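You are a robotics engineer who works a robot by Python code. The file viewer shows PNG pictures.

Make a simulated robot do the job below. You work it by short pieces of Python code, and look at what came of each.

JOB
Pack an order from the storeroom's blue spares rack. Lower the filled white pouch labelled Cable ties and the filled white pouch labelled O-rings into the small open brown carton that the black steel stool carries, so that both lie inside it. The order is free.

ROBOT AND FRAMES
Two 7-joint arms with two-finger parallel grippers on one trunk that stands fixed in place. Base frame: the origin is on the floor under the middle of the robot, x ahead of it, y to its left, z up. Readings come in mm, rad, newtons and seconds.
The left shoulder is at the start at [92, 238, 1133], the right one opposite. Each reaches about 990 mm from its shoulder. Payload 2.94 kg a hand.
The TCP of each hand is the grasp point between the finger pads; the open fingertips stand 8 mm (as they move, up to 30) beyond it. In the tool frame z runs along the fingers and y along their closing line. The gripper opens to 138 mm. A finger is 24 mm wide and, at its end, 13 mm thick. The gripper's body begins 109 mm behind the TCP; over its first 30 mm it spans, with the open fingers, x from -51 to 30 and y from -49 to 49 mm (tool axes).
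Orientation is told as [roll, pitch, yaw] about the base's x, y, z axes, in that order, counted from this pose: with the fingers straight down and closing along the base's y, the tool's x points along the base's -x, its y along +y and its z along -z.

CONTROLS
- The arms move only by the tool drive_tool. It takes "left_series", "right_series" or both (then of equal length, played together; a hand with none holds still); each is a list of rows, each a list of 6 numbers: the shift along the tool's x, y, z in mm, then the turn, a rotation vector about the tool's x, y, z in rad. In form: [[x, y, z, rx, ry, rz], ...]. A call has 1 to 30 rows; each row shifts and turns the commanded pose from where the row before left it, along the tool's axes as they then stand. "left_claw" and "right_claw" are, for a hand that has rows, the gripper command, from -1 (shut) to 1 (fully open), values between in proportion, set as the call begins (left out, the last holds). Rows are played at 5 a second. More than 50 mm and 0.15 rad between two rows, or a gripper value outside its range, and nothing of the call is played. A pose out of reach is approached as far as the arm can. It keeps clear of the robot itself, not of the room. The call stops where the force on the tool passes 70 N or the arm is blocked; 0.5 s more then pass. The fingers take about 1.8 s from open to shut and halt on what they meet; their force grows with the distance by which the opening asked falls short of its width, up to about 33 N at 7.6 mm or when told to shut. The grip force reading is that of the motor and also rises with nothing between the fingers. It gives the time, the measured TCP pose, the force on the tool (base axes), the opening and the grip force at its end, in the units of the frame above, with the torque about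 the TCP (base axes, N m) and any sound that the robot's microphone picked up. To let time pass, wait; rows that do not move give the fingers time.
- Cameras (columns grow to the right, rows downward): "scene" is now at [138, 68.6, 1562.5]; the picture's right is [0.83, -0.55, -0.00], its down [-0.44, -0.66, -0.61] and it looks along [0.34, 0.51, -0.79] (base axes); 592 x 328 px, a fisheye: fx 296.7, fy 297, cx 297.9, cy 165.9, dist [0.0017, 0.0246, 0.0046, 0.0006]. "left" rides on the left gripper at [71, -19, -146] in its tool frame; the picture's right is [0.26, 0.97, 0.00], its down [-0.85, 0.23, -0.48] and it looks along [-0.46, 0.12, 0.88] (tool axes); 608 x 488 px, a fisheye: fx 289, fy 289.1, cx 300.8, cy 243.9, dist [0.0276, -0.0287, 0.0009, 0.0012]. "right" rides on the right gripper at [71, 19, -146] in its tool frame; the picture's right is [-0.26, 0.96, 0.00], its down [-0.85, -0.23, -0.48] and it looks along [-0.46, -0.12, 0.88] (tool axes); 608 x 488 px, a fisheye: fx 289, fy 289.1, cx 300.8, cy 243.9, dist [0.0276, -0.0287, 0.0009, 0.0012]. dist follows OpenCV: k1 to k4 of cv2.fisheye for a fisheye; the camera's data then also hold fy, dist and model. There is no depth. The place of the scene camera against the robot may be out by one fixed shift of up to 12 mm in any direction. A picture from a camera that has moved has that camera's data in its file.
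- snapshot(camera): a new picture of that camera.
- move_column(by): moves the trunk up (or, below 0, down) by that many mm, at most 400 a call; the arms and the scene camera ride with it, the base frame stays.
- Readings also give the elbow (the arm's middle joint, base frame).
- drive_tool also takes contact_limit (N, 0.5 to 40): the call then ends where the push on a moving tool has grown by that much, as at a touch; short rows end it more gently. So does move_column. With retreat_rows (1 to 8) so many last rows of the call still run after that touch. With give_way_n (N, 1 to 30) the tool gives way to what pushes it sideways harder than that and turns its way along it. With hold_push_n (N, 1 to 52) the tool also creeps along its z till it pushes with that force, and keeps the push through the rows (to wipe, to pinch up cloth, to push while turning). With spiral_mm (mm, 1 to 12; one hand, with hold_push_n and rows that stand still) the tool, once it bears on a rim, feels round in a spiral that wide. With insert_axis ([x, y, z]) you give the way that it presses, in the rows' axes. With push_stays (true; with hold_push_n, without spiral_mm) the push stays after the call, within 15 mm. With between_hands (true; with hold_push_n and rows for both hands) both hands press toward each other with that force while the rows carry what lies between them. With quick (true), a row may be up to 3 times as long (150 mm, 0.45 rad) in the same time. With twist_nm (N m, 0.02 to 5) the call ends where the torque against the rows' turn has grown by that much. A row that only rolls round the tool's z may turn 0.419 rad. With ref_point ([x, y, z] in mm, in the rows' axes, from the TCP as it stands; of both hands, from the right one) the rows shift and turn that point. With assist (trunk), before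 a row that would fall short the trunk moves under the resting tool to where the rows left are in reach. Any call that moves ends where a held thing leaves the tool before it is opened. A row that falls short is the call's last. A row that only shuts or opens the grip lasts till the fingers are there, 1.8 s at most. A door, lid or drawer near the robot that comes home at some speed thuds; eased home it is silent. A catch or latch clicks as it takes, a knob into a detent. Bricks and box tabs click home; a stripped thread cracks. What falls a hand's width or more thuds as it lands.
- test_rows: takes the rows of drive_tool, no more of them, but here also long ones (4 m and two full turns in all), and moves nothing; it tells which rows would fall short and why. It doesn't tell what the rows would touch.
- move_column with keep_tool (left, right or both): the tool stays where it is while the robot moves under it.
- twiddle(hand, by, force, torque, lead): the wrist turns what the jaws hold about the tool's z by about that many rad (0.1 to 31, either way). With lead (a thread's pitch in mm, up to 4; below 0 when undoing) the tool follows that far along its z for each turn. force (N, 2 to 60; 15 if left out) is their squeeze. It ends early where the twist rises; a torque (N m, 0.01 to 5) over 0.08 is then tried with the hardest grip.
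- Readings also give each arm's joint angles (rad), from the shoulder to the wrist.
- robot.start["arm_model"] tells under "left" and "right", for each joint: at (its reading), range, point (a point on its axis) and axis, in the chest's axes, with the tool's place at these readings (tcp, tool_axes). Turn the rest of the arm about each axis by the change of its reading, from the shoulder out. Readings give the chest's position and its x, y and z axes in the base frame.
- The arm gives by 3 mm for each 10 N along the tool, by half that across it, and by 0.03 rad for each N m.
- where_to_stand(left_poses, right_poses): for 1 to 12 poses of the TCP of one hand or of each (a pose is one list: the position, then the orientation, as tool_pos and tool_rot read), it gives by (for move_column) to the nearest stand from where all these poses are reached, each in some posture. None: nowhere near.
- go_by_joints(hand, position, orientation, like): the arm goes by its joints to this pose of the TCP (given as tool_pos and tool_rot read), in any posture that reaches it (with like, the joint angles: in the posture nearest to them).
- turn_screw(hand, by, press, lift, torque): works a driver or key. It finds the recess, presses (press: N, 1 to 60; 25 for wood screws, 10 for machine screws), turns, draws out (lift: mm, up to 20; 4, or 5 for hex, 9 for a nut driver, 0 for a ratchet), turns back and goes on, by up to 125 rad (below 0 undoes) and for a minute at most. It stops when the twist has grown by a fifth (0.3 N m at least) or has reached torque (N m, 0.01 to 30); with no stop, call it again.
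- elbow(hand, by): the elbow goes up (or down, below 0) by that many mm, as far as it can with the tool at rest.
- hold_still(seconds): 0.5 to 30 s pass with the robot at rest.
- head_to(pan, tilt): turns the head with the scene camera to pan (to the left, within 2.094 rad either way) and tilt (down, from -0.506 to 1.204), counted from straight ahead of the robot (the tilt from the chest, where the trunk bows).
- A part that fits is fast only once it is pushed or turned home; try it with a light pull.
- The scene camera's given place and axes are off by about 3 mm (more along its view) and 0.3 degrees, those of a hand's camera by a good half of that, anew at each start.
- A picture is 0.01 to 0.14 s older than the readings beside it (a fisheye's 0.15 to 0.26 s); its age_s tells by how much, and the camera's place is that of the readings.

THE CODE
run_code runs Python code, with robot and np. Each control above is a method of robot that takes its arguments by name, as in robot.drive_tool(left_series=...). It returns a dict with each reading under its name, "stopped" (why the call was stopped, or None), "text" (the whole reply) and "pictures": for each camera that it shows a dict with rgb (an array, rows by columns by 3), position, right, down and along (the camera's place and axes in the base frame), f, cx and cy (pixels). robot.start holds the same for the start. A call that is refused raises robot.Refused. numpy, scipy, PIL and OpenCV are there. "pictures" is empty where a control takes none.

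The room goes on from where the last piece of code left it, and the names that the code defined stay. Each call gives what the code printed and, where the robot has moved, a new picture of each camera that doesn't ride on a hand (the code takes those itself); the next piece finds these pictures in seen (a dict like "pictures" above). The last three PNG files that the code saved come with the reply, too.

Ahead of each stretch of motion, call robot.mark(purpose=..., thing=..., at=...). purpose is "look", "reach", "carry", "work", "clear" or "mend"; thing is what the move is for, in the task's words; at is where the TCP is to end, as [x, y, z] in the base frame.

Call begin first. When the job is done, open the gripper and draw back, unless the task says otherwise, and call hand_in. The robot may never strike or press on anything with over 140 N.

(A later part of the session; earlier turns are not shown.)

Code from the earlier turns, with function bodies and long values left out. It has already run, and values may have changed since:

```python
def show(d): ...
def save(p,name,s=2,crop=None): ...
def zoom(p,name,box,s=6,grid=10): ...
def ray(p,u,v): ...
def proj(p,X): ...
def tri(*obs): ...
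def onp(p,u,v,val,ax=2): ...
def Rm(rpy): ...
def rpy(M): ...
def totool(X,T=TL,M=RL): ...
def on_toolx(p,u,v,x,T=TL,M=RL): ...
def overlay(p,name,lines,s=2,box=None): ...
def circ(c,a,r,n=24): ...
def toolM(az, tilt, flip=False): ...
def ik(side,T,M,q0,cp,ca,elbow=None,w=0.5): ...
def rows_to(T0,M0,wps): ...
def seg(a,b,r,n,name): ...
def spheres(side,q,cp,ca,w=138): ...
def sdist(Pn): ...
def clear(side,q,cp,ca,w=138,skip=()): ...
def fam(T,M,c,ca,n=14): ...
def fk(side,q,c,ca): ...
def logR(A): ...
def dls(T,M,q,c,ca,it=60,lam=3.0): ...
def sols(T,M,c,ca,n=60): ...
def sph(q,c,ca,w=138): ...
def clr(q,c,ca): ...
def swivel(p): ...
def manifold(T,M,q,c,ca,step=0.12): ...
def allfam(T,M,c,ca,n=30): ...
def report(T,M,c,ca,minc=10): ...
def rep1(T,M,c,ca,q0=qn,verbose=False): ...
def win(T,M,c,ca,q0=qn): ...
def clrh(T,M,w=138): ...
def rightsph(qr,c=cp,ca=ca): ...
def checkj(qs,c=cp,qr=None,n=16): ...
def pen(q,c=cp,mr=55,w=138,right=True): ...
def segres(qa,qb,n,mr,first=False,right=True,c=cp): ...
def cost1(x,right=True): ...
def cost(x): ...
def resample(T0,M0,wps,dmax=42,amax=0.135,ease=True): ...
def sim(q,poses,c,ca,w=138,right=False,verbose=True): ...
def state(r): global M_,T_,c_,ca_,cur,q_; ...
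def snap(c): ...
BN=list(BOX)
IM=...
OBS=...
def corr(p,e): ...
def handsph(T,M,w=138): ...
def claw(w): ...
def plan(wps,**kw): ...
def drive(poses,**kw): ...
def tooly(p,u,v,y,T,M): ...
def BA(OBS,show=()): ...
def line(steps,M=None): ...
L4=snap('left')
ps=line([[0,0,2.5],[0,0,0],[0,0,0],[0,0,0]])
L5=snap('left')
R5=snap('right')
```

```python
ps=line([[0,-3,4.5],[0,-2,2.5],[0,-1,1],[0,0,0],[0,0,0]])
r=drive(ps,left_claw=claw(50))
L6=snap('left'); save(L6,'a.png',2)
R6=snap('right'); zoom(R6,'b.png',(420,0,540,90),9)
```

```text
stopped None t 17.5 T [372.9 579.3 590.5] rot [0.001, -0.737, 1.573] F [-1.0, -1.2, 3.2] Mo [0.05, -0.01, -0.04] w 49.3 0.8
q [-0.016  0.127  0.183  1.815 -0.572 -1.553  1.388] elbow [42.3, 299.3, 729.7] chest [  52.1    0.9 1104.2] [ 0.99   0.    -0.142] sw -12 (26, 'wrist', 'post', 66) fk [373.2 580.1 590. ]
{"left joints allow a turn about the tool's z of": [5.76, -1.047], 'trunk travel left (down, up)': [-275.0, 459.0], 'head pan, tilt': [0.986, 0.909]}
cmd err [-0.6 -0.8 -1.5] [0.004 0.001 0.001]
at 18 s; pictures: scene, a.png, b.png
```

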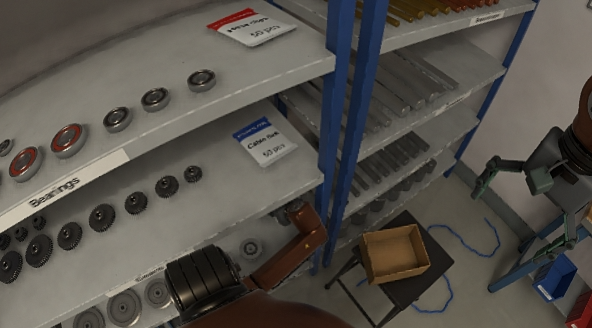

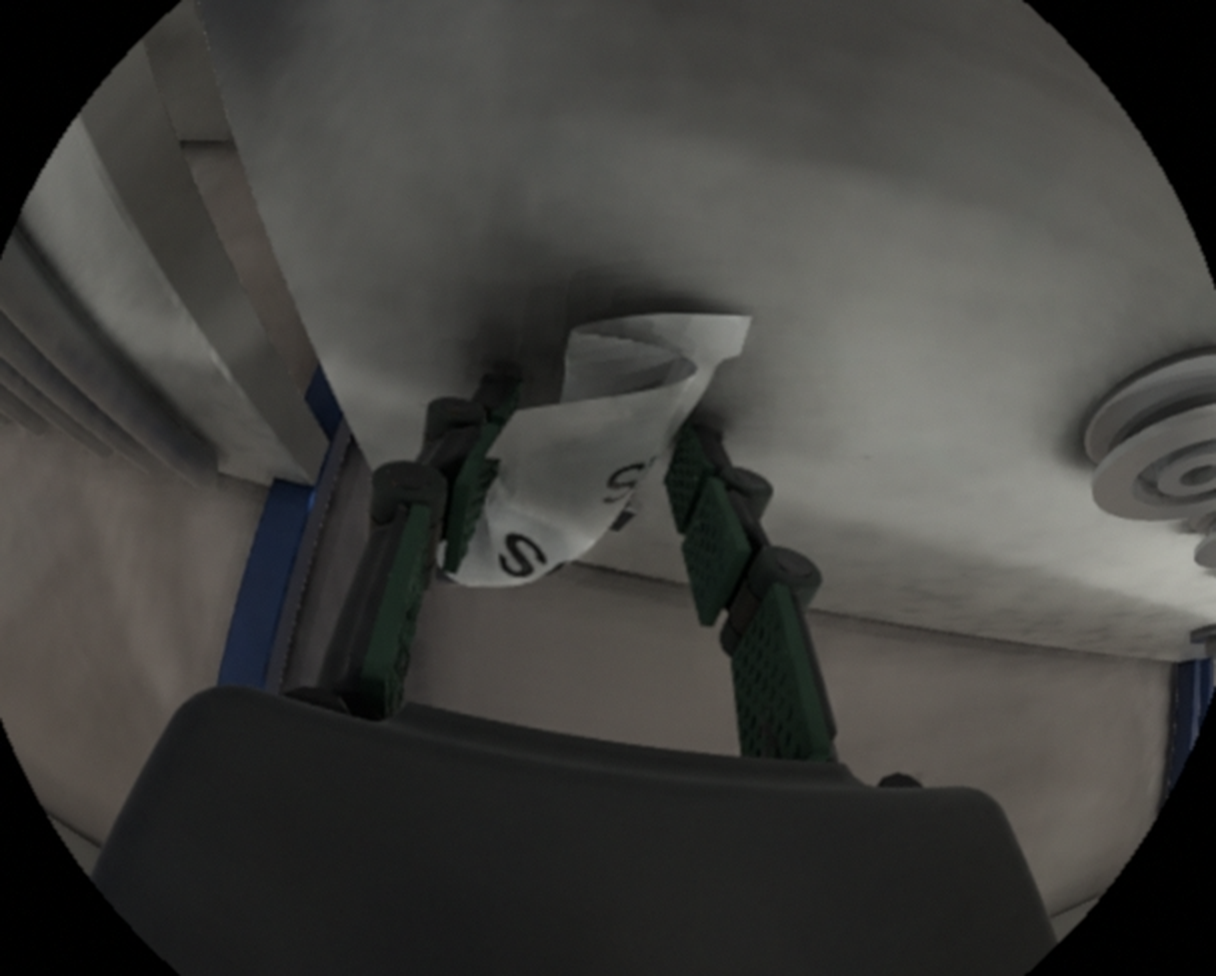

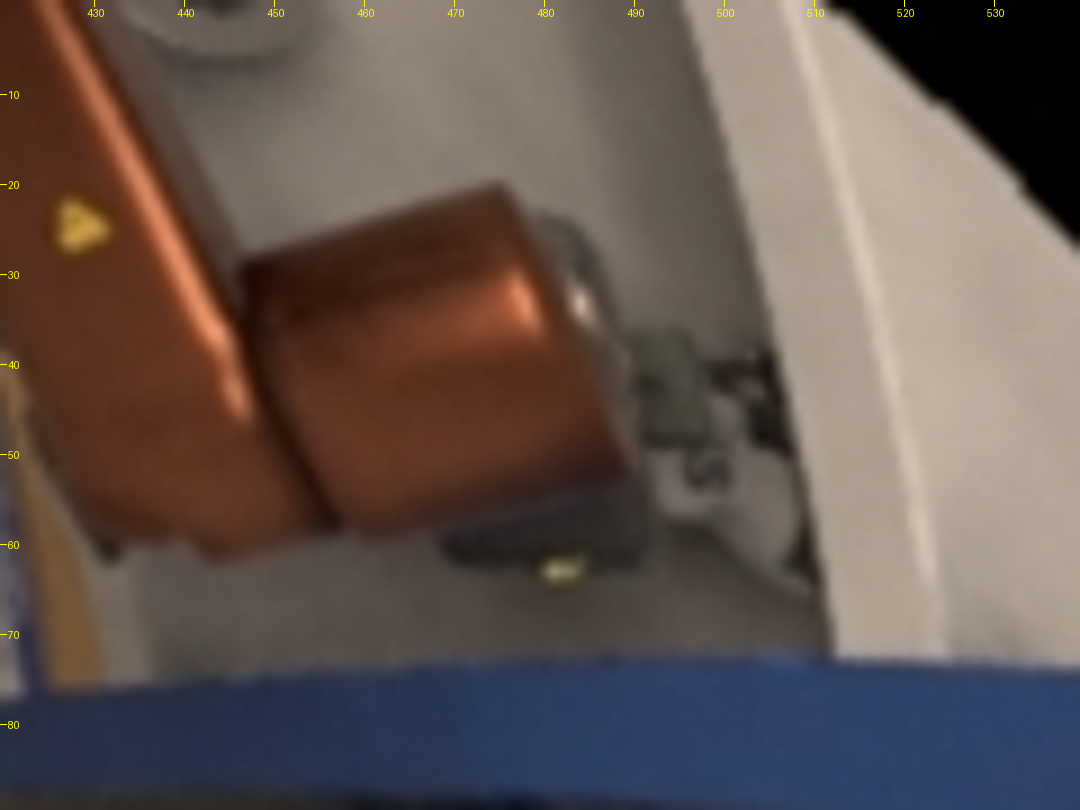

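```python
ps=line([[0,0,0.5],[0,0,0],[0,0,0],[0,0,0],[0,0,0]])
r=drive(ps,left_claw=-1)
L7=snap('left'); save(L7,'a.png',2)
R7=snap('right'); zoom(R7,'b.png',(420,0,540,90),9)
```

```text
stopped None t 21.3 T [373.1 580.2 591. ] rot [0.006, -0.739, 1.57] F [0.4, 0.9, 3.3] Mo [0.06, 0.06, -0.05] w 9.2 31.7
q [-0.014  0.127  0.185  1.813 -0.574 -1.553  1.384] elbow [44.7, 300.8, 730.8] chest [  52.2    1.1 1104.2] [ 0.99   0.    -0.143] sw -12 (25, 'wrist', 'post', 67) fk [373.5 581.1 590.2]
{"left joints allow a turn about the tool's z of": [5.76, -1.047], 'trunk travel left (down, up)': [-275.0, 459.0], 'head pan, tilt': [0.986, 0.909]}
cmd err [0.2 0.9 0. ] [0.002 0.004 0.   ]
at 22 s; pictures: scene, a.png, b.png
```

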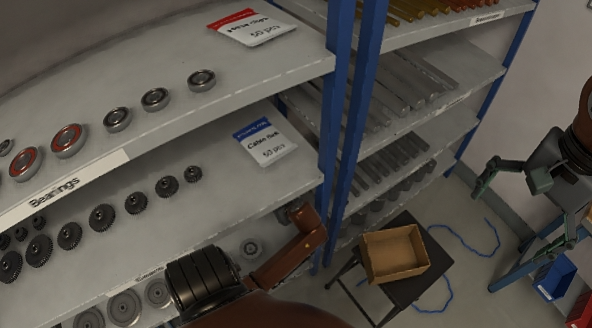

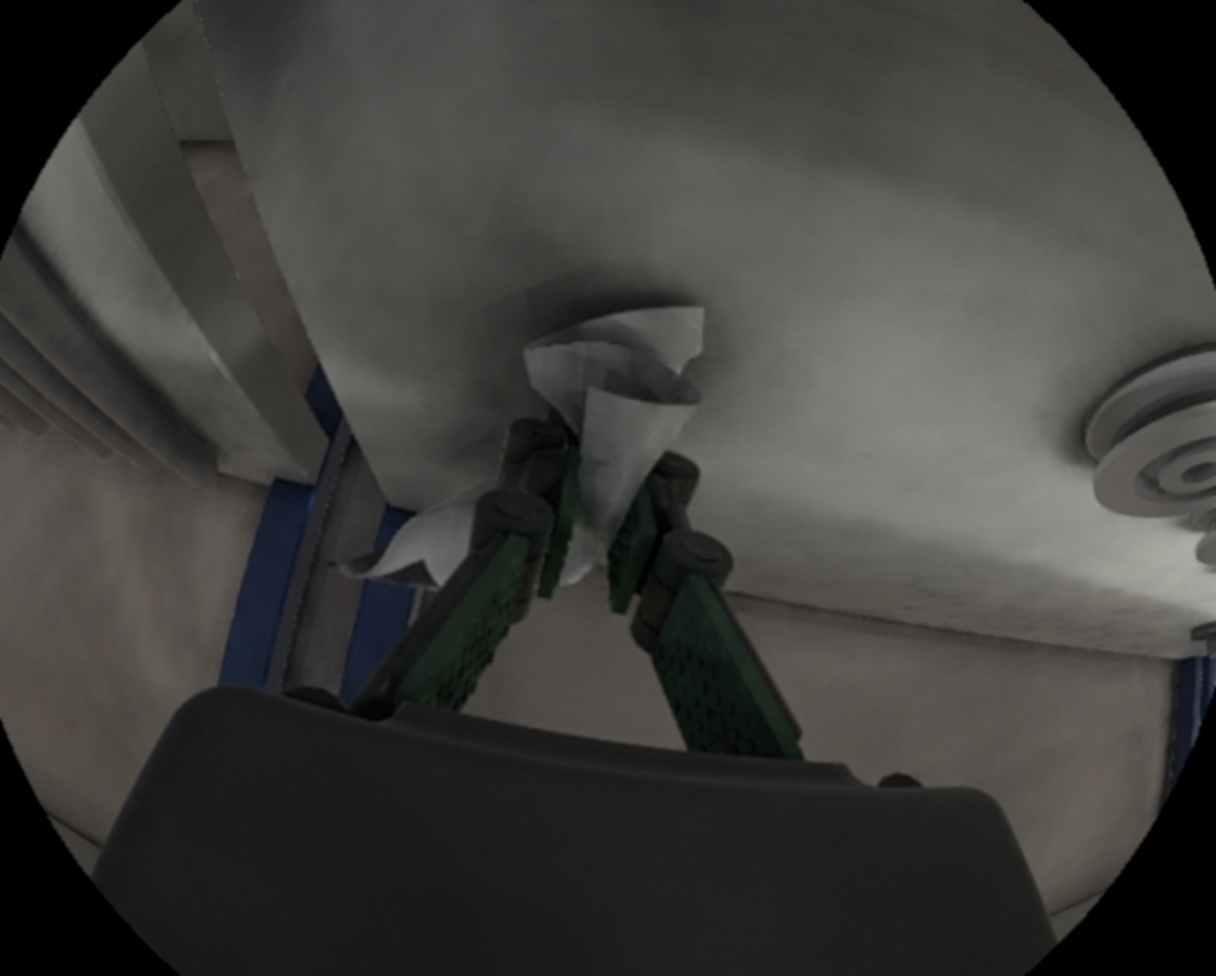

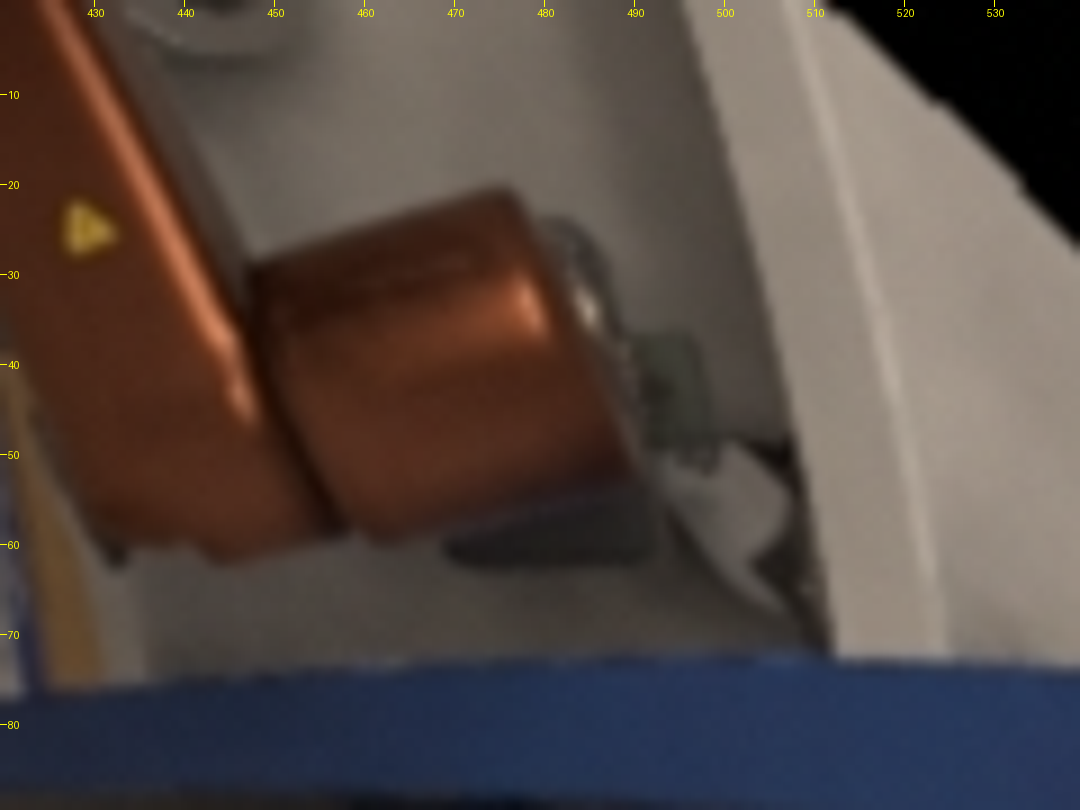

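```python
def pouchclr(T,M):
    # far end of the held pouch, as at the grasp
    Mg=toolM(90,42,True); pts=[T+M@(Mg.T@np.array(d,float)) for d in ([65,115,0],[0,118,-25],[-25,115,-25])]
    D=sdist(np.array(pts)); j=BN.index('post'); return round(D[:,j].min())
wp=[([368,570,618],toolM(90,42,True)),([338,505,648],toolM(87,42,True)),([312,420,665],toolM(76,43,True)),([310,335,682],toolM(57,44,True)),([365,275,705],toolM(28,44,True))]
wp2=[([470,228,760],toolM(-3,42,True)),([560,188,790],toolM(-25,38,True))]
p4=plan(wp+wp2); print(len(p4))
qq=sim(q_,p4,c_,ca_,10); print([pouchclr(*p) for p in p4])
print(robot.test_rows(left_series=rows_to(T_,M_,p4))['text'])
```

```text
19
[369. 573. 612.] [-0.02  0.12  0.18  1.89 -0.58 -1.61  1.35] e0 sw -11 (31, 'wrist', 'post', 63) (19, 11, 'post', 378)
[356. 544. 638.] [-0.05  0.08  0.14  2.01 -0.62 -1.68  1.31] e0 sw -9 (33, 'wrist', 'shelf924', 46) (35, 9, 'post', 346)
[339. 507. 648.] [-0.12  0.03  0.06  2.1  -0.68 -1.7   1.3 ] e0 sw -6 (52, 'wrist', 'shelf924', 24) (53, 0, 'post', 304)
[325. 469. 655.] [-0.19 -0.01 -0.05  2.18 -0.75 -1.69  1.29] e0 sw -2 (78, 'wrist', 'shelf924', 6) (70, 0, 'post', 259)
[314. 429. 663.] [-0.29 -0.03 -0.18  2.25 -0.82 -1.66  1.27] e0 sw 2 (102, 'wrist', 'shelf924', 0) (72, 24, 'pulleys', 212)
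[308. 389. 671.] [-0.38 -0.03 -0.33  2.3  -0.89 -1.61  1.25] e0 sw 8 (124, 'upper', 'shelf924', 1) (88, 24, 'shelf572', 167)
[307. 355. 678.] [-0.44 -0.01 -0.45  2.33 -0.93 -1.56  1.22] e0 sw 13 (123, 'upper', 'shelf924', -9) (105, 24, 'shelf572', 132)
[312. 328. 683.] [-0.47  0.03 -0.54  2.36 -0.95 -1.52  1.18] e0 sw 15 (118, 'upper', 'shelf924', -16) (123, 24, 'shelf572', 109)
[322. 309. 688.] [-0.47  0.07 -0.59  2.38 -0.93 -1.48  1.12] e0 sw 14 (109, 'upper', 'shelf924', -16) (134, 6, 'shelf924', 98)
[337. 293. 694.] [-0.45  0.12 -0.62  2.41 -0.88 -1.45  1.05] e0 sw 11 (98, 'upper', 'shelf924', -10) (136, 6, 'shelf924', 95)
[355. 281. 701.] [-0.42  0.17 -0.63  2.44 -0.8  -1.44  0.96] e0 sw 6 (85, 'upper', 'shelf924', 2) (135, 7, 'shelf924', 100)
[376. 269. 710.] [-0.36  0.22 -0.62  2.47 -0.69 -1.44  0.86] e0 sw 0 (72, 'upper', 'shelf924', 18) (131, 7, 'shelf924', 111)
[399. 258. 723.] [-0.28  0.26 -0.6   2.51 -0.56 -1.47  0.75] e0 sw -7 (60, 'upper', 'shelf924', 39) (127, 7, 'shelf924', 127)
[426. 247. 738.] [-0.32 -0.4  -0.31  2.51 -0.48 -1.34 -0.08] e2 sw 30 (148, 'wrist', 'shelf924', -128) (125, 7, 'shelf924', 148)
[454. 235. 753.] [-0.15 -0.4  -0.21  2.51 -0.37 -1.5  -0.22] e2 sw 27 (141, 'wrist', 'shelf924', -140) (126, 7, 'shelf924', 173)
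[484. 222. 766.] [ 0.02 -0.34 -0.13  2.49 -0.25 -1.65 -0.27] e0 sw 22 (132, 'wrist', 'shelf924', -107) (123, 17, 'shelf924', 202)
[515. 208. 777.] [ 0.17 -0.28 -0.05  2.44 -0.14 -1.78 -0.31] e0 sw 19 (129, 'wrist', 'shelf924', -64) (121, 17, 'shelf924', 234)
[546. 194. 786.] [ 0.31 -0.23  0.01  2.36 -0.02 -1.87 -0.35] e0 sw 16 (122, 'wrist', 'post', -19) (120, 17, 'post2', 268)
[560. 188. 790.] [ 0.37 -0.21  0.04  2.32  0.03 -1.9  -0.37] e0 sw 15 (116, 'wrist', 'post', 1) (115, 17, 'post2', 284)
[241, 212, 175, 135, 90, 45, 25, 28, 42, 40, 48, 72, 99, 134, 173, 214, 256, 296, 314]
left hand would fall short: row 14, 15, 16, 17, 18, 19 (row 14: the arm would meet the robot's body; short by 29.0 mm and 0.122 rad; another posture of the arm reaches the last pose; with assist the robot looks for a place from which the rows are in reach)
at 26 s; pictures: scene
```

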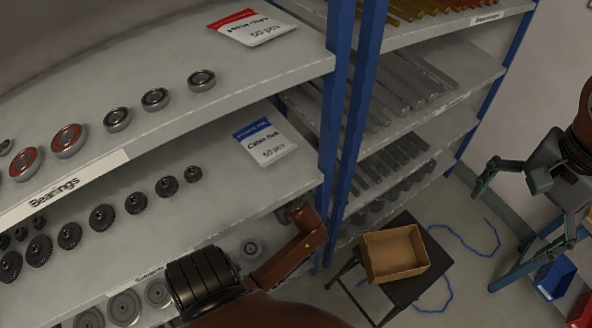

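```python
wp=[([368,570,618],toolM(90,42,True)),([338,505,648],toolM(87,42,True)),([312,420,665],toolM(77,43,True)),([312,335,680],toolM(60,43,True)),([365,275,700],toolM(44,42,True))]
wp2=[([455,222,745],toolM(24,41,True)),([555,190,785],toolM(-10,38,True))]
p4=plan(wp+wp2); print(len(p4))
qq=sim(q_,p4,c_,ca_,10); print([pouchclr(*p) for p in p4])
print(robot.test_rows(left_series=rows_to(T_,M_,p4))['text'])
```

```text
18
[370. 573. 612.] [-0.02  0.12  0.18  1.88 -0.58 -1.61  1.35] e0 sw -11 (31, 'wrist', 'post', 63) (19, 11, 'post', 379)
[357. 546. 637.] [-0.05  0.08  0.14  2.   -0.61 -1.68  1.31] e0 sw -9 (32, 'wrist', 'shelf924', 48) (34, 9, 'post', 349)
[340. 511. 647.] [-0.11  0.04  0.07  2.09 -0.68 -1.7   1.3 ] e0 sw -6 (49, 'wrist', 'shelf924', 26) (52, 1, 'post', 308)
[326. 474. 654.] [-0.18 -0.01 -0.03  2.17 -0.75 -1.7   1.29] e0 sw -2 (76, 'wrist', 'shelf924', 7) (68, 0, 'post', 265)
[316. 436. 662.] [-0.26 -0.04 -0.16  2.23 -0.82 -1.67  1.28] e0 sw 2 (98, 'wrist', 'shelf924', -2) (71, 24, 'pulleys', 221)
[308. 397. 669.] [-0.35 -0.04 -0.29  2.28 -0.88 -1.63  1.26] e0 sw 7 (125, 'upper', 'shelf924', 2) (84, 24, 'pulleys', 177)
[306. 360. 675.] [-0.41 -0.03 -0.42  2.32 -0.93 -1.59  1.23] e0 sw 13 (126, 'upper', 'shelf924', -11) (101, 24, 'shelf572', 140)
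[315. 328. 682.] [-0.43 -0.01 -0.52  2.34 -0.95 -1.57  1.18] e0 sw 16 (124, 'upper', 'shelf924', -19) (122, 24, 'shelf572', 116)
[337. 299. 689.] [-0.39  0.   -0.58  2.35 -0.93 -1.57  1.1 ] e0 sw 16 (122, 'upper', 'shelf924', -23) (141, 21, 'post', 109)
[366. 274. 701.] [-0.31  0.   -0.6   2.35 -0.89 -1.59  1.  ] e0 sw 14 (120, 'upper', 'shelf924', -21) (141, 24, 'post', 113)
[397. 253. 715.] [-0.22 -0.   -0.61  2.36 -0.83 -1.63  0.89] e0 sw 11 (121, 'upper', 'shelf924', -17) (144, 24, 'post', 125)
[429. 235. 732.] [-0.12 -0.01 -0.59  2.36 -0.75 -1.67  0.77] e0 sw 8 (121, 'upper', 'shelf924', -6) (154, 24, 'post', 141)
[459. 220. 747.] [-0.02 -0.   -0.56  2.37 -0.64 -1.7   0.66] e0 sw 4 (119, 'upper', 'shelf924', -3) (160, 24, 'post2', 159)
[484. 210. 759.] [ 0.06  0.02 -0.51  2.38 -0.51 -1.73  0.55] e0 sw 1 (115, 'upper', 'shelf924', 8) (162, 6, 'post', 178)
[506. 203. 768.] [ 0.13  0.04 -0.45  2.38 -0.37 -1.76  0.46] e0 sw -1 (110, 'upper', 'shelf924', 25) (156, 6, 'post2', 198)
[526. 197. 775.] [ 0.2   0.07 -0.39  2.38 -0.22 -1.77  0.37] e0 sw -3 (104, 'upper', 'shelf924', 45) (151, 6, 'post2', 219)
[546. 192. 782.] [ 0.26  0.11 -0.32  2.37 -0.07 -1.79  0.28] e0 sw -5 (98, 'upper', 'shelf924', 66) (148, 8, 'post2', 243)
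[555. 190. 785.] [ 0.29  0.12 -0.29  2.35  0.01 -1.8   0.24] e0 sw -6 (95, 'upper', 'shelf924', 77) (144, 15, 'post2', 255)
[242, 214, 179, 141, 99, 56, 29, 23, 37, 41, 69, 103, 145, 182, 215, 246, 275, 288]
every row is in reach
at 30 s; pictures: scene
```

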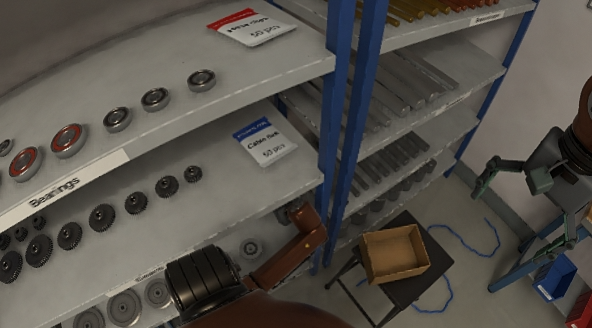

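```python
robot.mark(purpose='carry',thing='white pouch labelled O-rings',at=[575,182,625])
p4=plan(wp)
r=drive(p4)
L8=snap('left'); save(L8,'a.png',2)
R8=snap('right'); zoom(R8,'b.png',(280,0,500,220),5,20)
zoom(seen['scene'],'c.png',(270,190,460,328),6,20)
```

```text
stopped None t 32.7 T [364.5 275.  699.5] rot [-0.006, -0.731, 0.767] F [-0.6, -0.5, -1.0] Mo [0.02, 0.03, 0.09] w 7.4 26.5
q [-0.314  0.012 -0.602  2.36  -0.883 -1.592  1.005] elbow [-71.9, 231.9, 751.9] chest [  52.4    1.2 1103.8] [ 0.99   0.    -0.143] sw 13 (118, 'upper', 'shelf924', -18) fk [364.9 276.2 700.8]
{"left joints allow a turn about the tool's z of": [4.538, -0.175], 'trunk travel left (down, up)': [-275.0, 459.0], 'head pan, tilt': [0.986, 0.909]}
cmd err [-0.5  0.  -0.5] [-0.005 -0.002 -0.005]
at 34 s; pictures: scene, a.png, b.png, c.png
```

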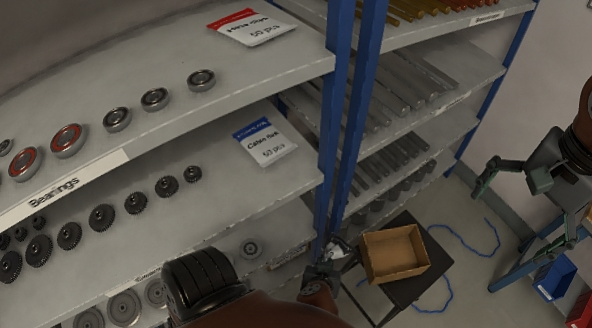

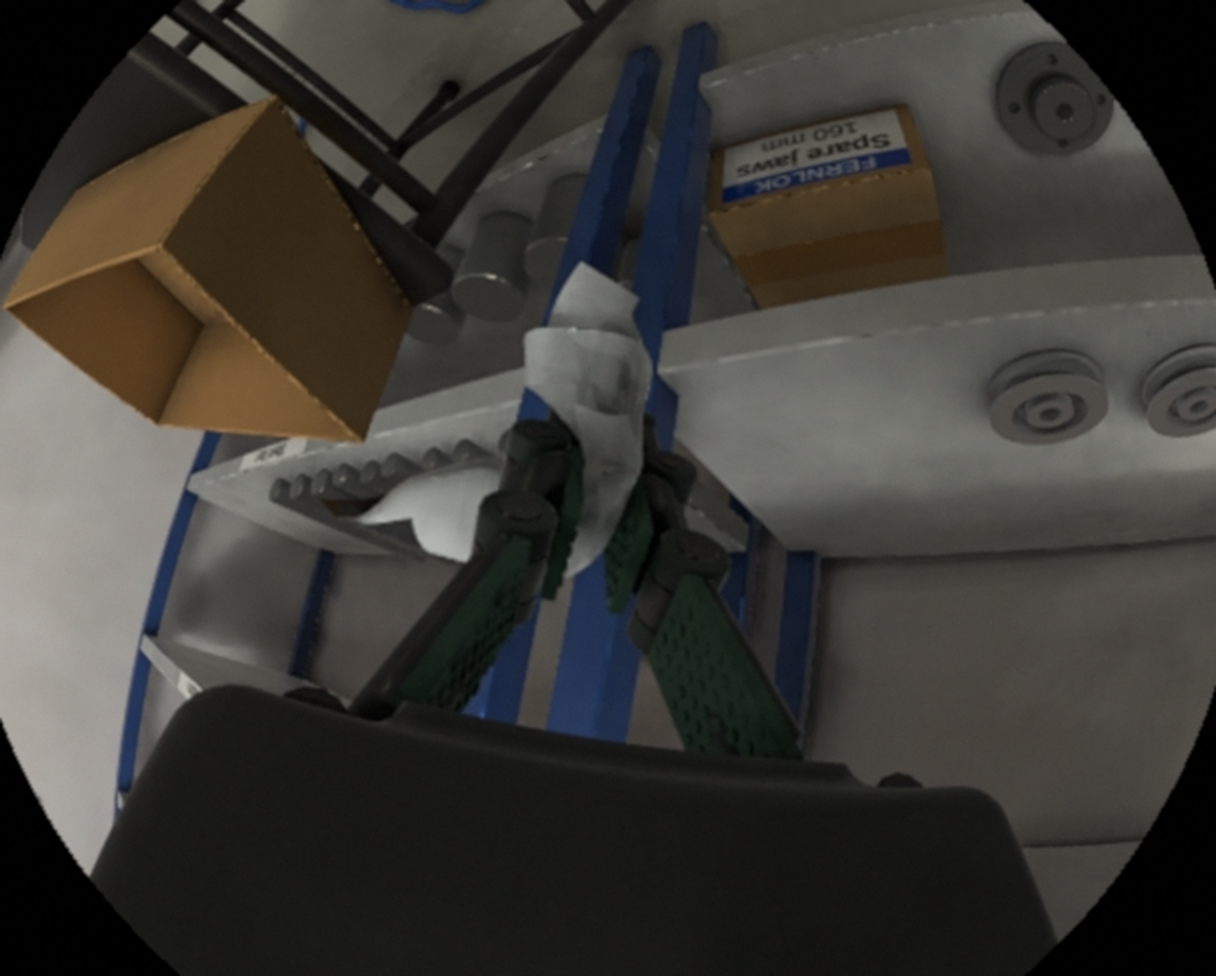

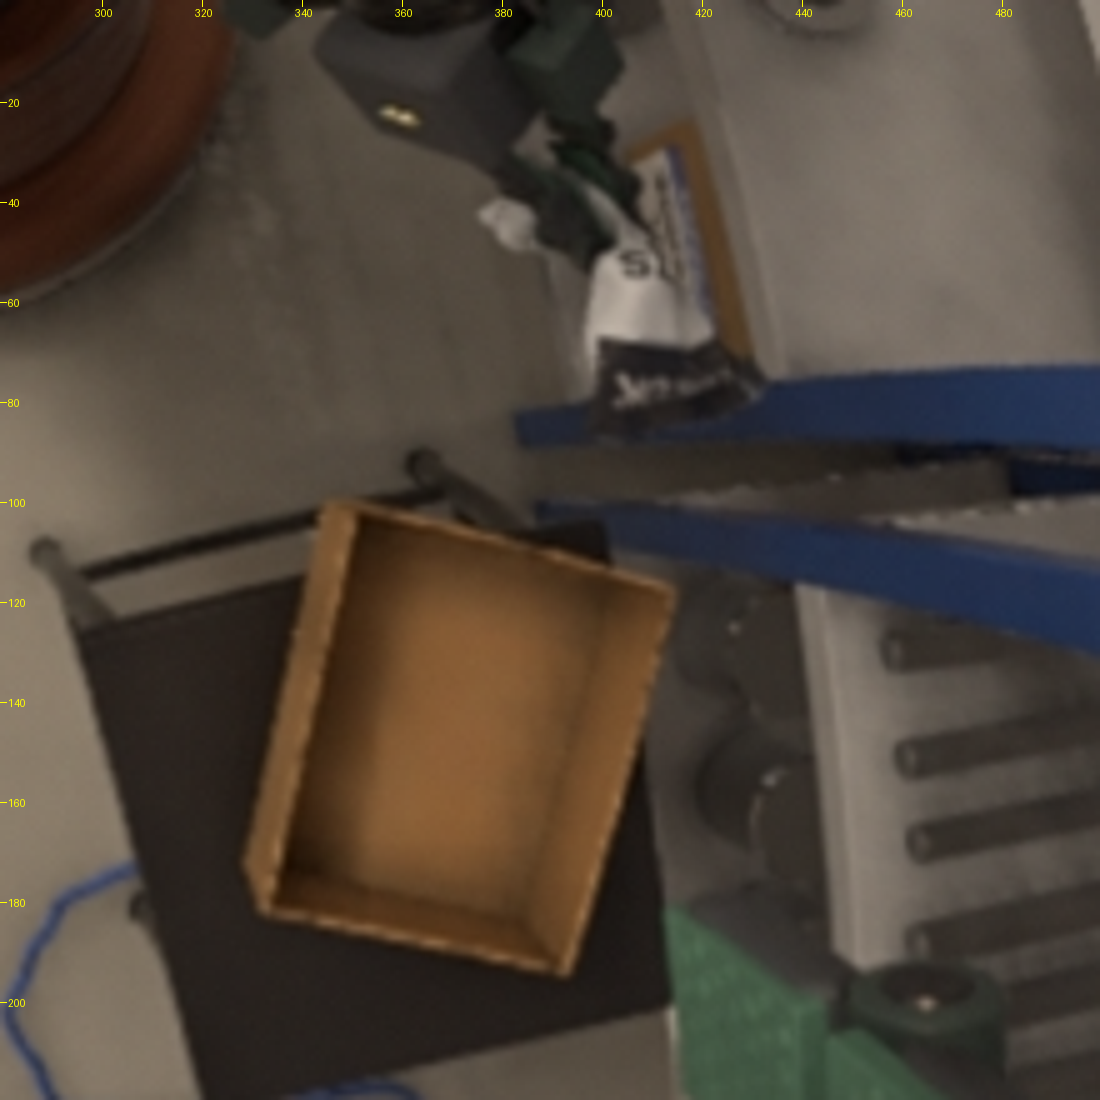

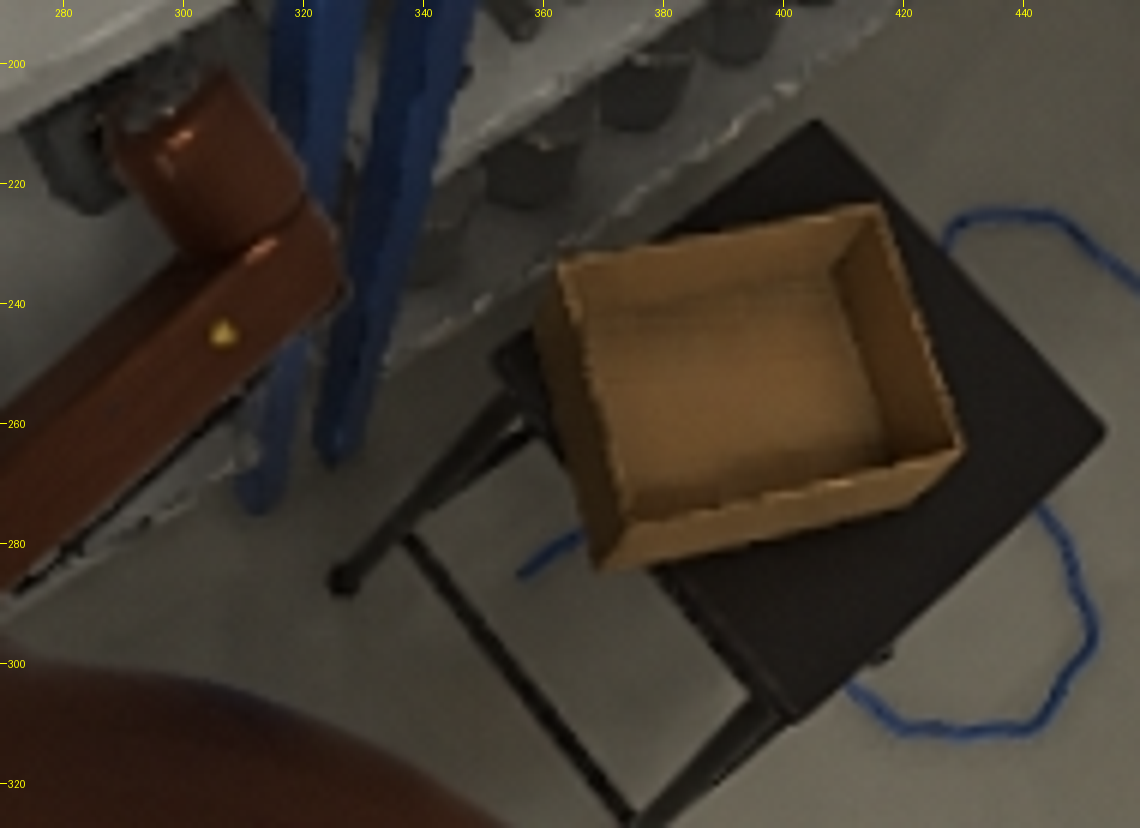

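```python
S8=seen['scene']
IM['L8']=(L8,'left')
OBS['A'].append(('L8',81,123.5)); OBS['B'].append(('L8',182,220.5)); OBS['C'].append(('L8',79,211)); OBS['D'].append(('L8',2,152)); OBS['Ab'].append(('L8',138,47.5))
OBS['sh3'].append(('L8',329,185)); OBS['sh3p'].append(('L8',338,197))
E,XP,CC=BA(OBS,('A','B','C','D','st','sh3'))
cL=corr(L8,E[0]); cR=corr(R8,E[1]); cS=corr(S8,E[2])
print('hand',T_)
print('near end',tri((cL,291,131),(cR,375,42)))
print('far right corner',tri((cL,160,250),(cR,397,87)))
print('far left corner',tri((cL,213,280),(cR,432,77)))
zoom(L8,'a.png',(140,120,380,320),5,20); zoom(S8,'b.png',(300,220,380,290),12)
```

```text
[[ 0.2 -0.1 -3.5]
 [-0.3  0.7  1.2]
 [-2.1 -0.4 -0.9]] [[-0.14  0.14  0.19]
 [-0.35 -0.03  0.06]
 [-0.32 -0.08  0.22]] fingers [ 5.1  9.5 11.6 33.4  0.9] cost 87.59563741268886
sh3 [446.7 415.8 561.4]
sh3p [450.2 449.1 558.8]
CTnl [323.4 521.9 930.7]
CTfl [304.8 686.3 927.2]
CTnr [445.3 538.9 929.1]
A [472.5 148.  661.1]
B [538.7 289.6 661.3]
C [722.7 204.  658.6]
D [654.1  61.2 658.6]
Ab [471.9 147.  572.7]
Db [652.9  59.  569.6]
Cin [716.1 203.3 577.3]
st_fl [794.6 289.7 564. ]
st_fr [792.5   6.  567.9]
st_nl [510.9 290.1 562.3]
st_nr [507.5   5.4 566.9]
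hand [364.5 275.  699.5]
near end (array([348.9, 232.6, 663.4]), [0.0, 0.0])
far right corner (array([459.1, 239.9, 718.4]), [0.1, 0.1])
far left corner (array([455. , 306.2, 728.2]), [14.5, 14.5])
at 34 s; pictures: a.png, b.png
```

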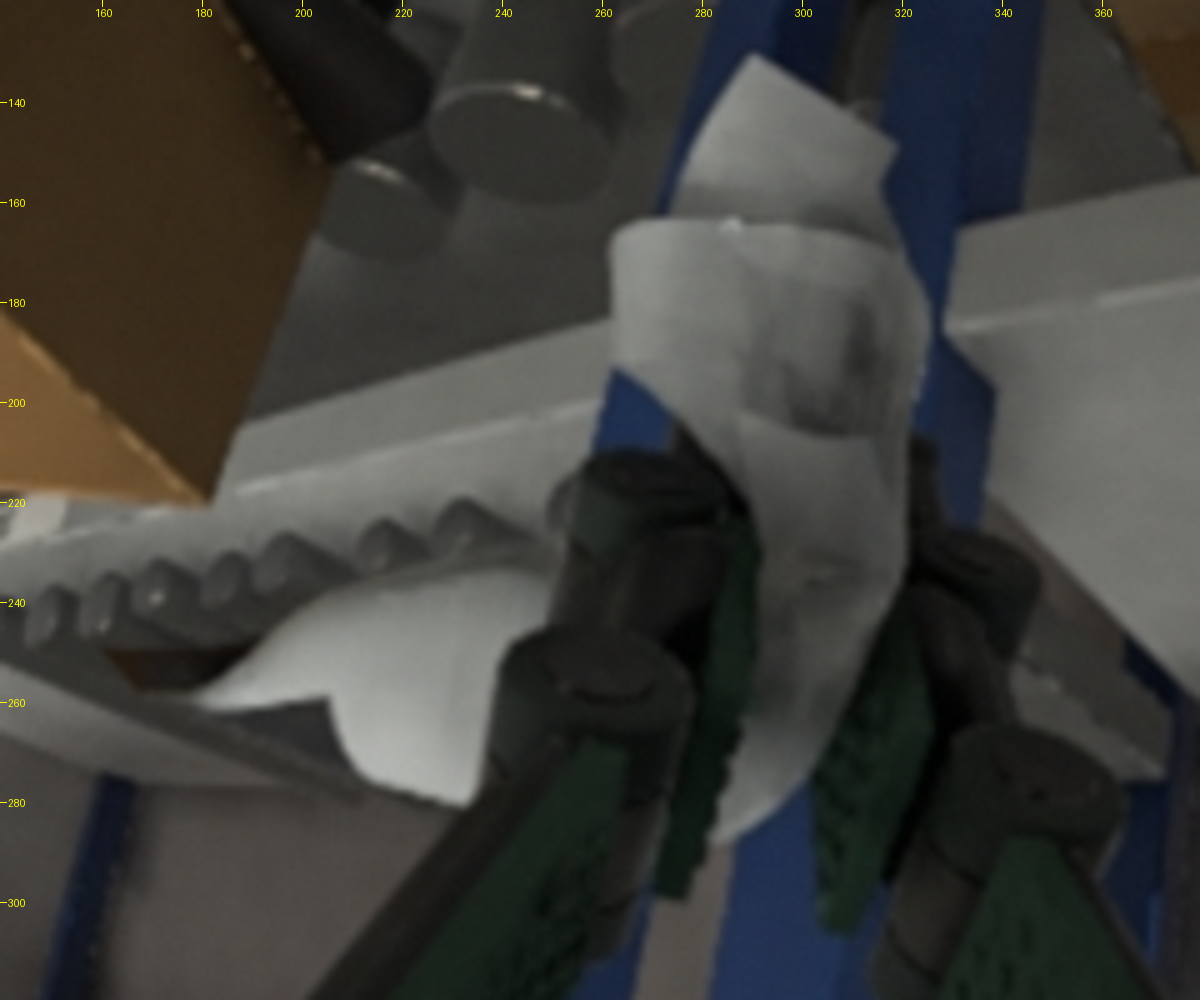

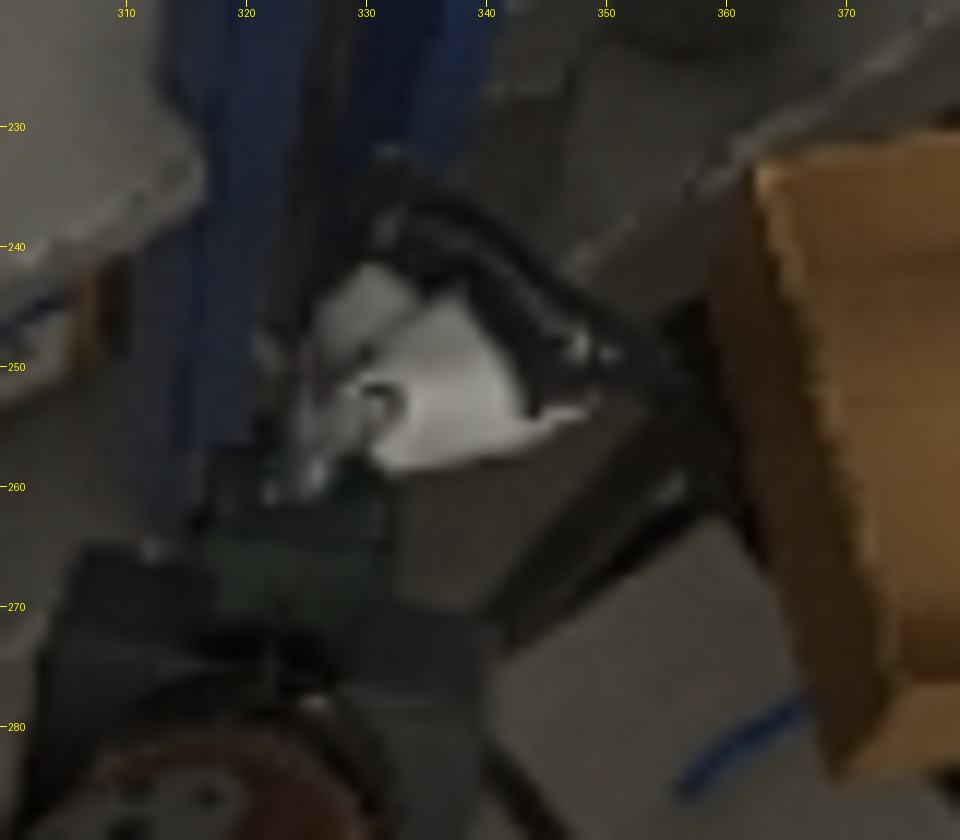

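```python
p5=plan([([450,230,730],toolM(25,41,True)),([540,208,738],toolM(6,37,True)),([578,204,712],toolM(0,33,True))]); print(len(p5))
qq=sim(q_,p5,c_,ca_,10,verbose=False); print([clr(q,c_,ca_)[0] for q in qq])
tr=robot.test_rows(left_series=rows_to(T_,M_,p5+[(np.array([578,204,612.]),toolM(0,30,True))]))['text']; print(tr)
if tr.startswith('every'):
    r=drive(p5)
    L9=snap('left'); save(L9,'a.png',2)
    R9=snap('right'); zoom(R9,'b.png',(280,50,460,230),6,20)
    S9=snap('scene'); zoom(S9,'c.png',(320,190,470,328),7,20)
```

```text
8
[118, 116, 114, 111, 107, 102, 98, 96]
every row is in reach
stopped None t 39.9 T [577.7 205.8 712.5] rot [-0.004, -0.58, 0.005] F [0.4, -0.5, -0.6] Mo [-0.05, 0.01, 0.11] w 7.3 26.2
q [ 0.267  0.134 -0.319  2.147 -0.07  -1.677  0.407] elbow [155.8, 281.1, 733.8] chest [  52.5    1.2 1103.7] [ 0.99   0.    -0.143] sw -8 (92, 'upper', 'shelf924', 78) fk [578.  206.  712.6]
{"left joints allow a turn about the tool's z of": [5.411, -0.698], 'trunk travel left (down, up)': [-275.0, 459.0], 'head pan, tilt': [0.986, 0.909]}
cmd err [-0.3  1.8  0.5] [-0.003 -0.004  0.003]
at 41 s; pictures: scene, a.png, b.png, c.png
```

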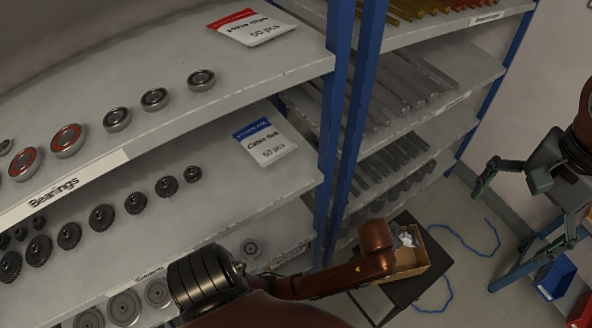

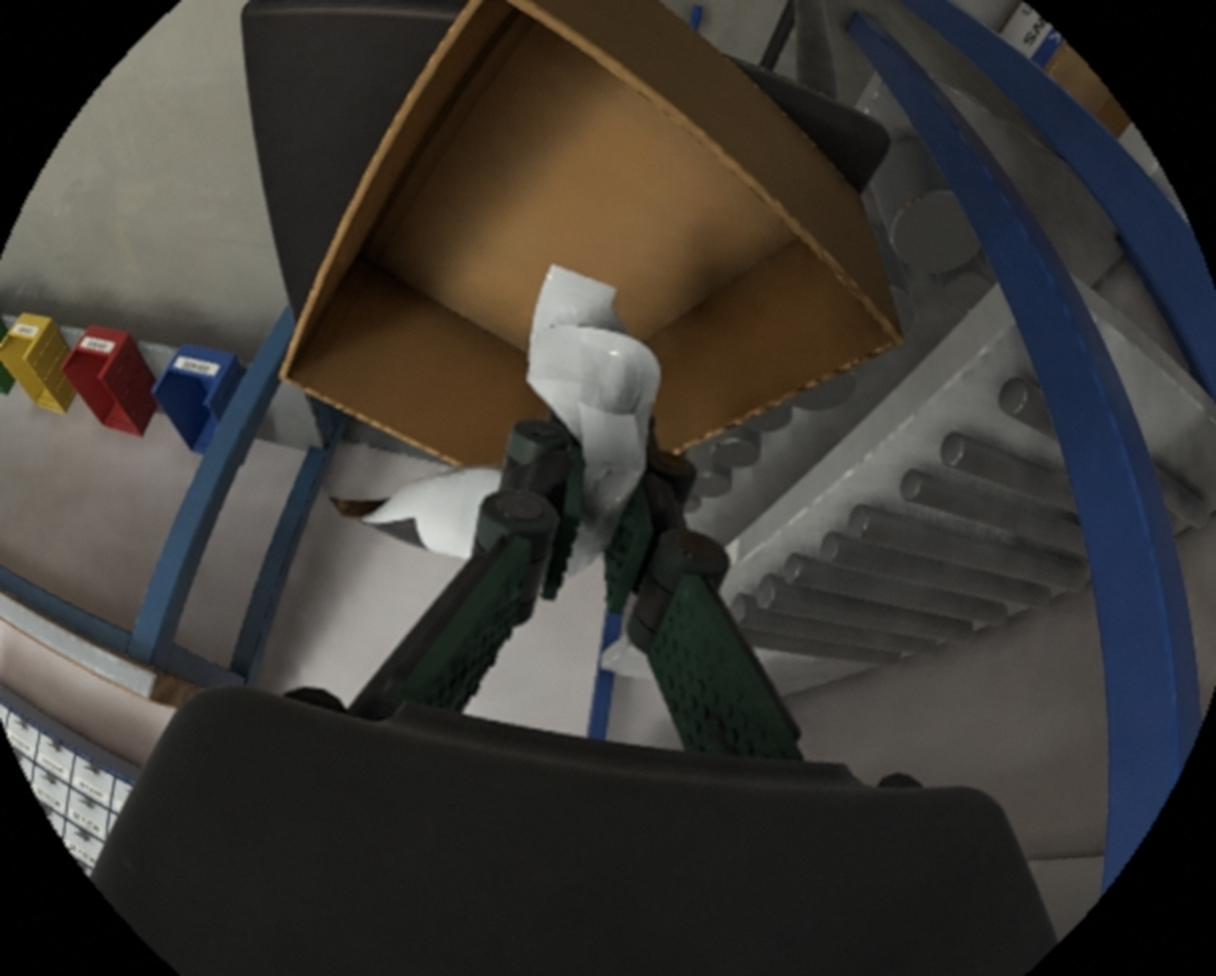

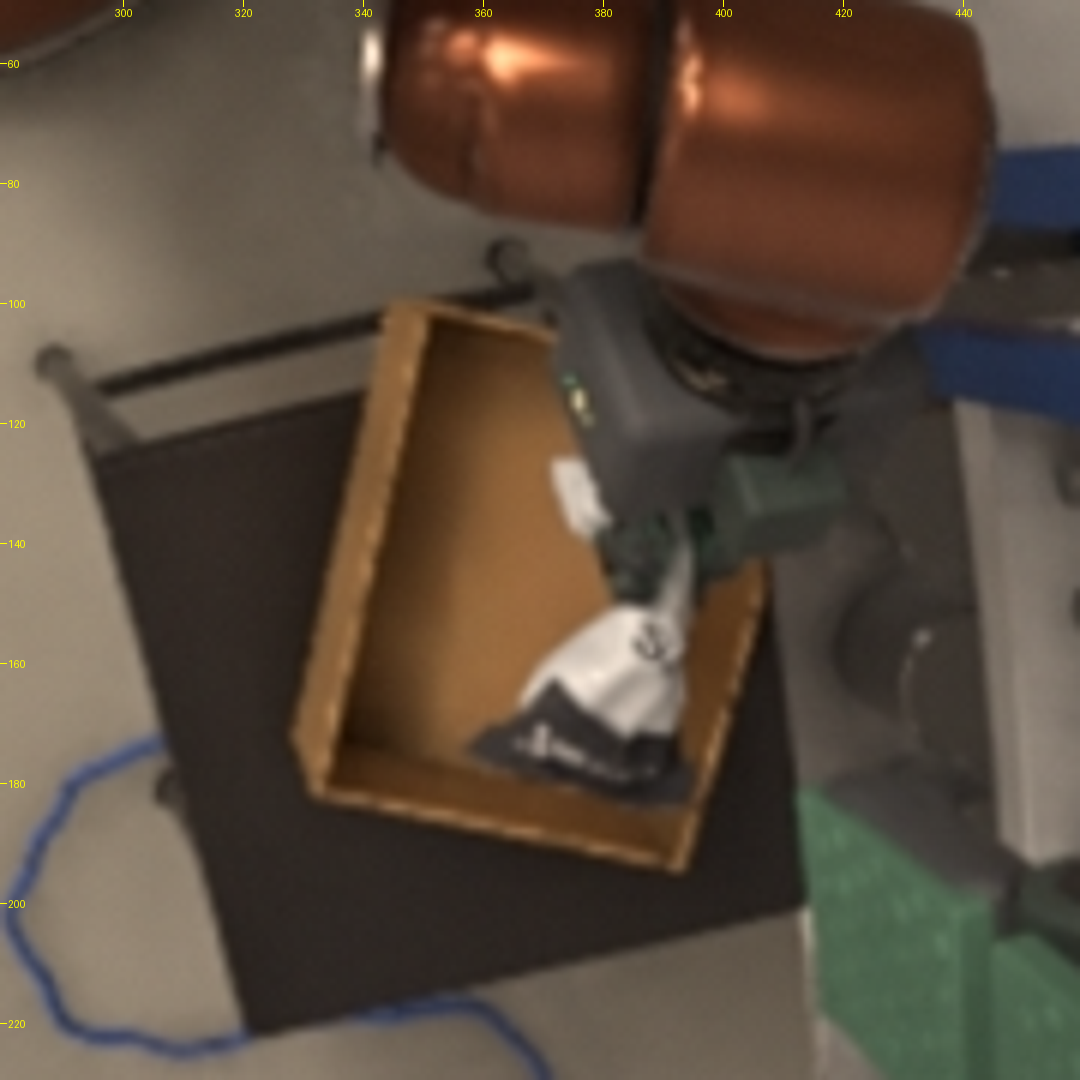

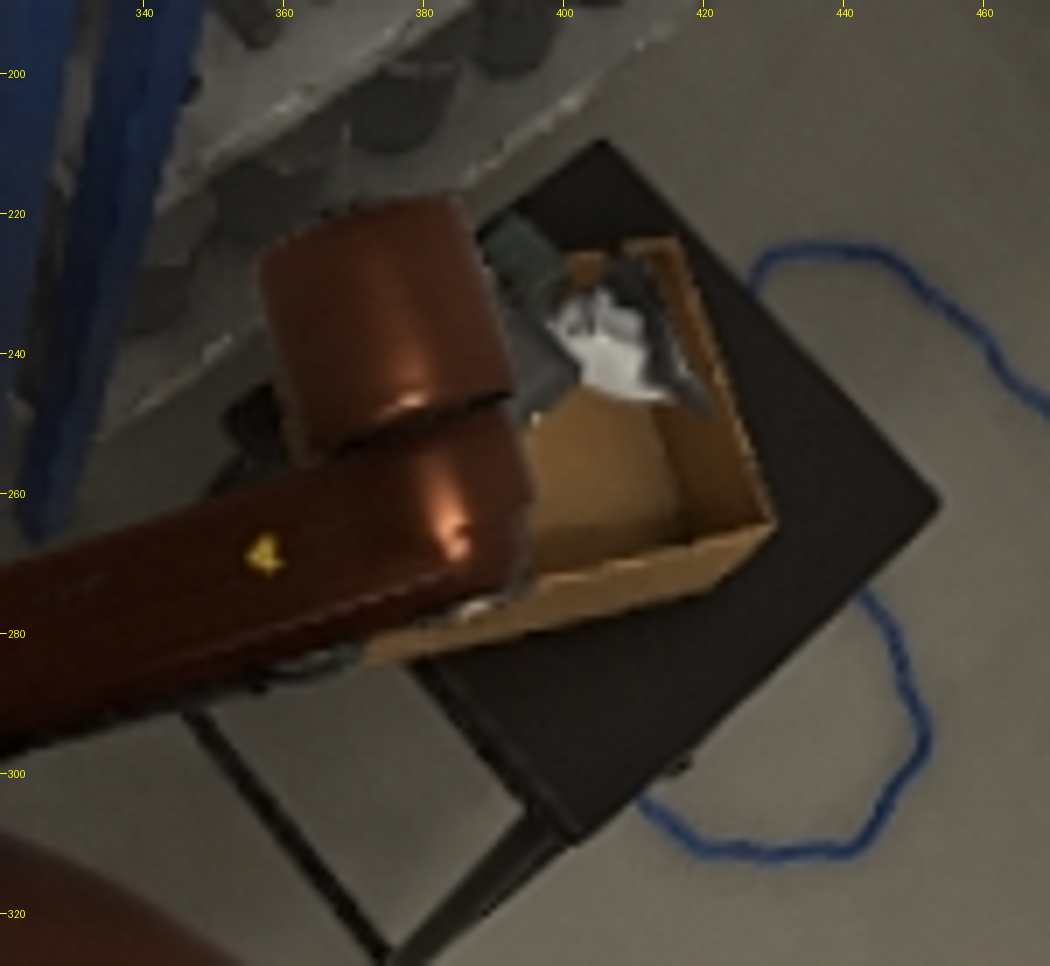

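```python
IM['L9']=(L9,'left')
OBS['B'].append(('L9',451,170)); OBS['D'].append(('L9',140.5,188))
E,XP,CC=BA(OBS,('A','B','C','D'))
CEN=np.mean([XP[k] for k in 'ABCD'],0); U=(XP['C']+XP['D']-XP['A']-XP['B']); U[2]=0; print(np.linalg.norm(U)/2); U/=np.linalg.norm(U); V=np.cross([0,0,1],U)
print(CEN,np.degrees(np.arctan2(U[1],U[0])),(XP['B']+XP['C']-XP['A']-XP['D'])@V/2)
def uvz(X): d=np.array(X)-CEN; return np.array([d@U,d@V,X[2]]).round()
cL=corr(L9,E[0]); cR=corr(R9,E[1]); cS=corr(S9,E[2])
for n,o in (('near',((cL,276,132),(cR,371.5,126))),('far right',((cL,165,249),(cR,357.5,174),(cS,421.5,249.5)))):
    X,e=tri(*o); print(n,X,e,uvz(X))
for z in (690,705,720): print('far left',uvz(onp(cR,395,183,z)),uvz(onp(cS,408,225.5,z)))
print('tcp',uvz(T_))
```

```text
[[ 0.2  0.  -3.5]
 [-0.3  0.6  1.4]
 [-2.1 -0.3 -0.7]] [[-0.14  0.13  0.2 ]
 [-0.31 -0.05  0.09]
 [-0.32 -0.08  0.25]] fingers [ 4.8  9.1 11.6 33.3  0.8] cost 88.07200342642784
CTnl [323.3 521.8 930.9]
CTfl [304.8 686.  927.4]
CTnr [445.3 538.9 929.1]
A [472.  148.  661.4]
B [538.2 289.5 661.7]
C [721.9 203.8 659. ]
D [652.8  60.9 659.2]
Ab [471.3 147.  573.3]
Db [652.1  59.  570. ]
Cin [715.3 203.1 577.6]
201.68977890596466
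[596.258 175.567 660.315] -25.353011841863616 157.49139995947635
near [536.6 176.5 680. ] [1.2, 1.2] [-54. -25. 680.]
far right [628.2 115.9 721.7] [0.7, 2.1, 2.4] [ 54. -40. 722.]
far left [ 62.  60. 690.] [ 55.  65. 690.]
far left [ 58.  54. 705.] [ 47.  59. 705.]
far left [ 55.  49. 720.] [ 40.  52. 720.]
tcp [-30.  19. 712.]
at 41 s; pictures: none, as the robot has not moved
```

```python
Tp=CEN+U*(-30)+V*11; Tp[2]=616
p6=plan([(Tp,toolM(0,25,True))],dmax=20); print(len(p6),Tp)
r=drive(p6)
L10=snap('left'); save(L10,'a.png',2)
R10=snap('right'); zoom(R10,'b.png',(280,50,460,230),6,20)
```

```text
6 [573.858 198.353 616.   ]
stopped None t 43.7 T [574.2 197.1 616.5] rot [0.003, -0.433, -0.005] F [0.4, -0.1, 2.3] Mo [-0.02, -0.03, 0.06] w 7.3 25.4
q [ 0.246  0.119 -0.33   1.927 -0.033 -1.574  0.41 ] elbow [141.8, 275.9, 733.0] chest [  52.4    1.2 1103.8] [ 0.99   0.    -0.143] sw -7 (96, 'upper', 'shelf924', 69) fk [575.5 197.8 616.8]
{"left joints allow a turn about the tool's z of": [5.411, -0.698], 'trunk travel left (down, up)': [-275.0, 459.0], 'head pan, tilt': [0.986, 0.909]}
cmd err [ 0.3 -1.3  0.5] [ 0.003  0.003 -0.004]
at 45 s; pictures: scene, a.png, b.png
```

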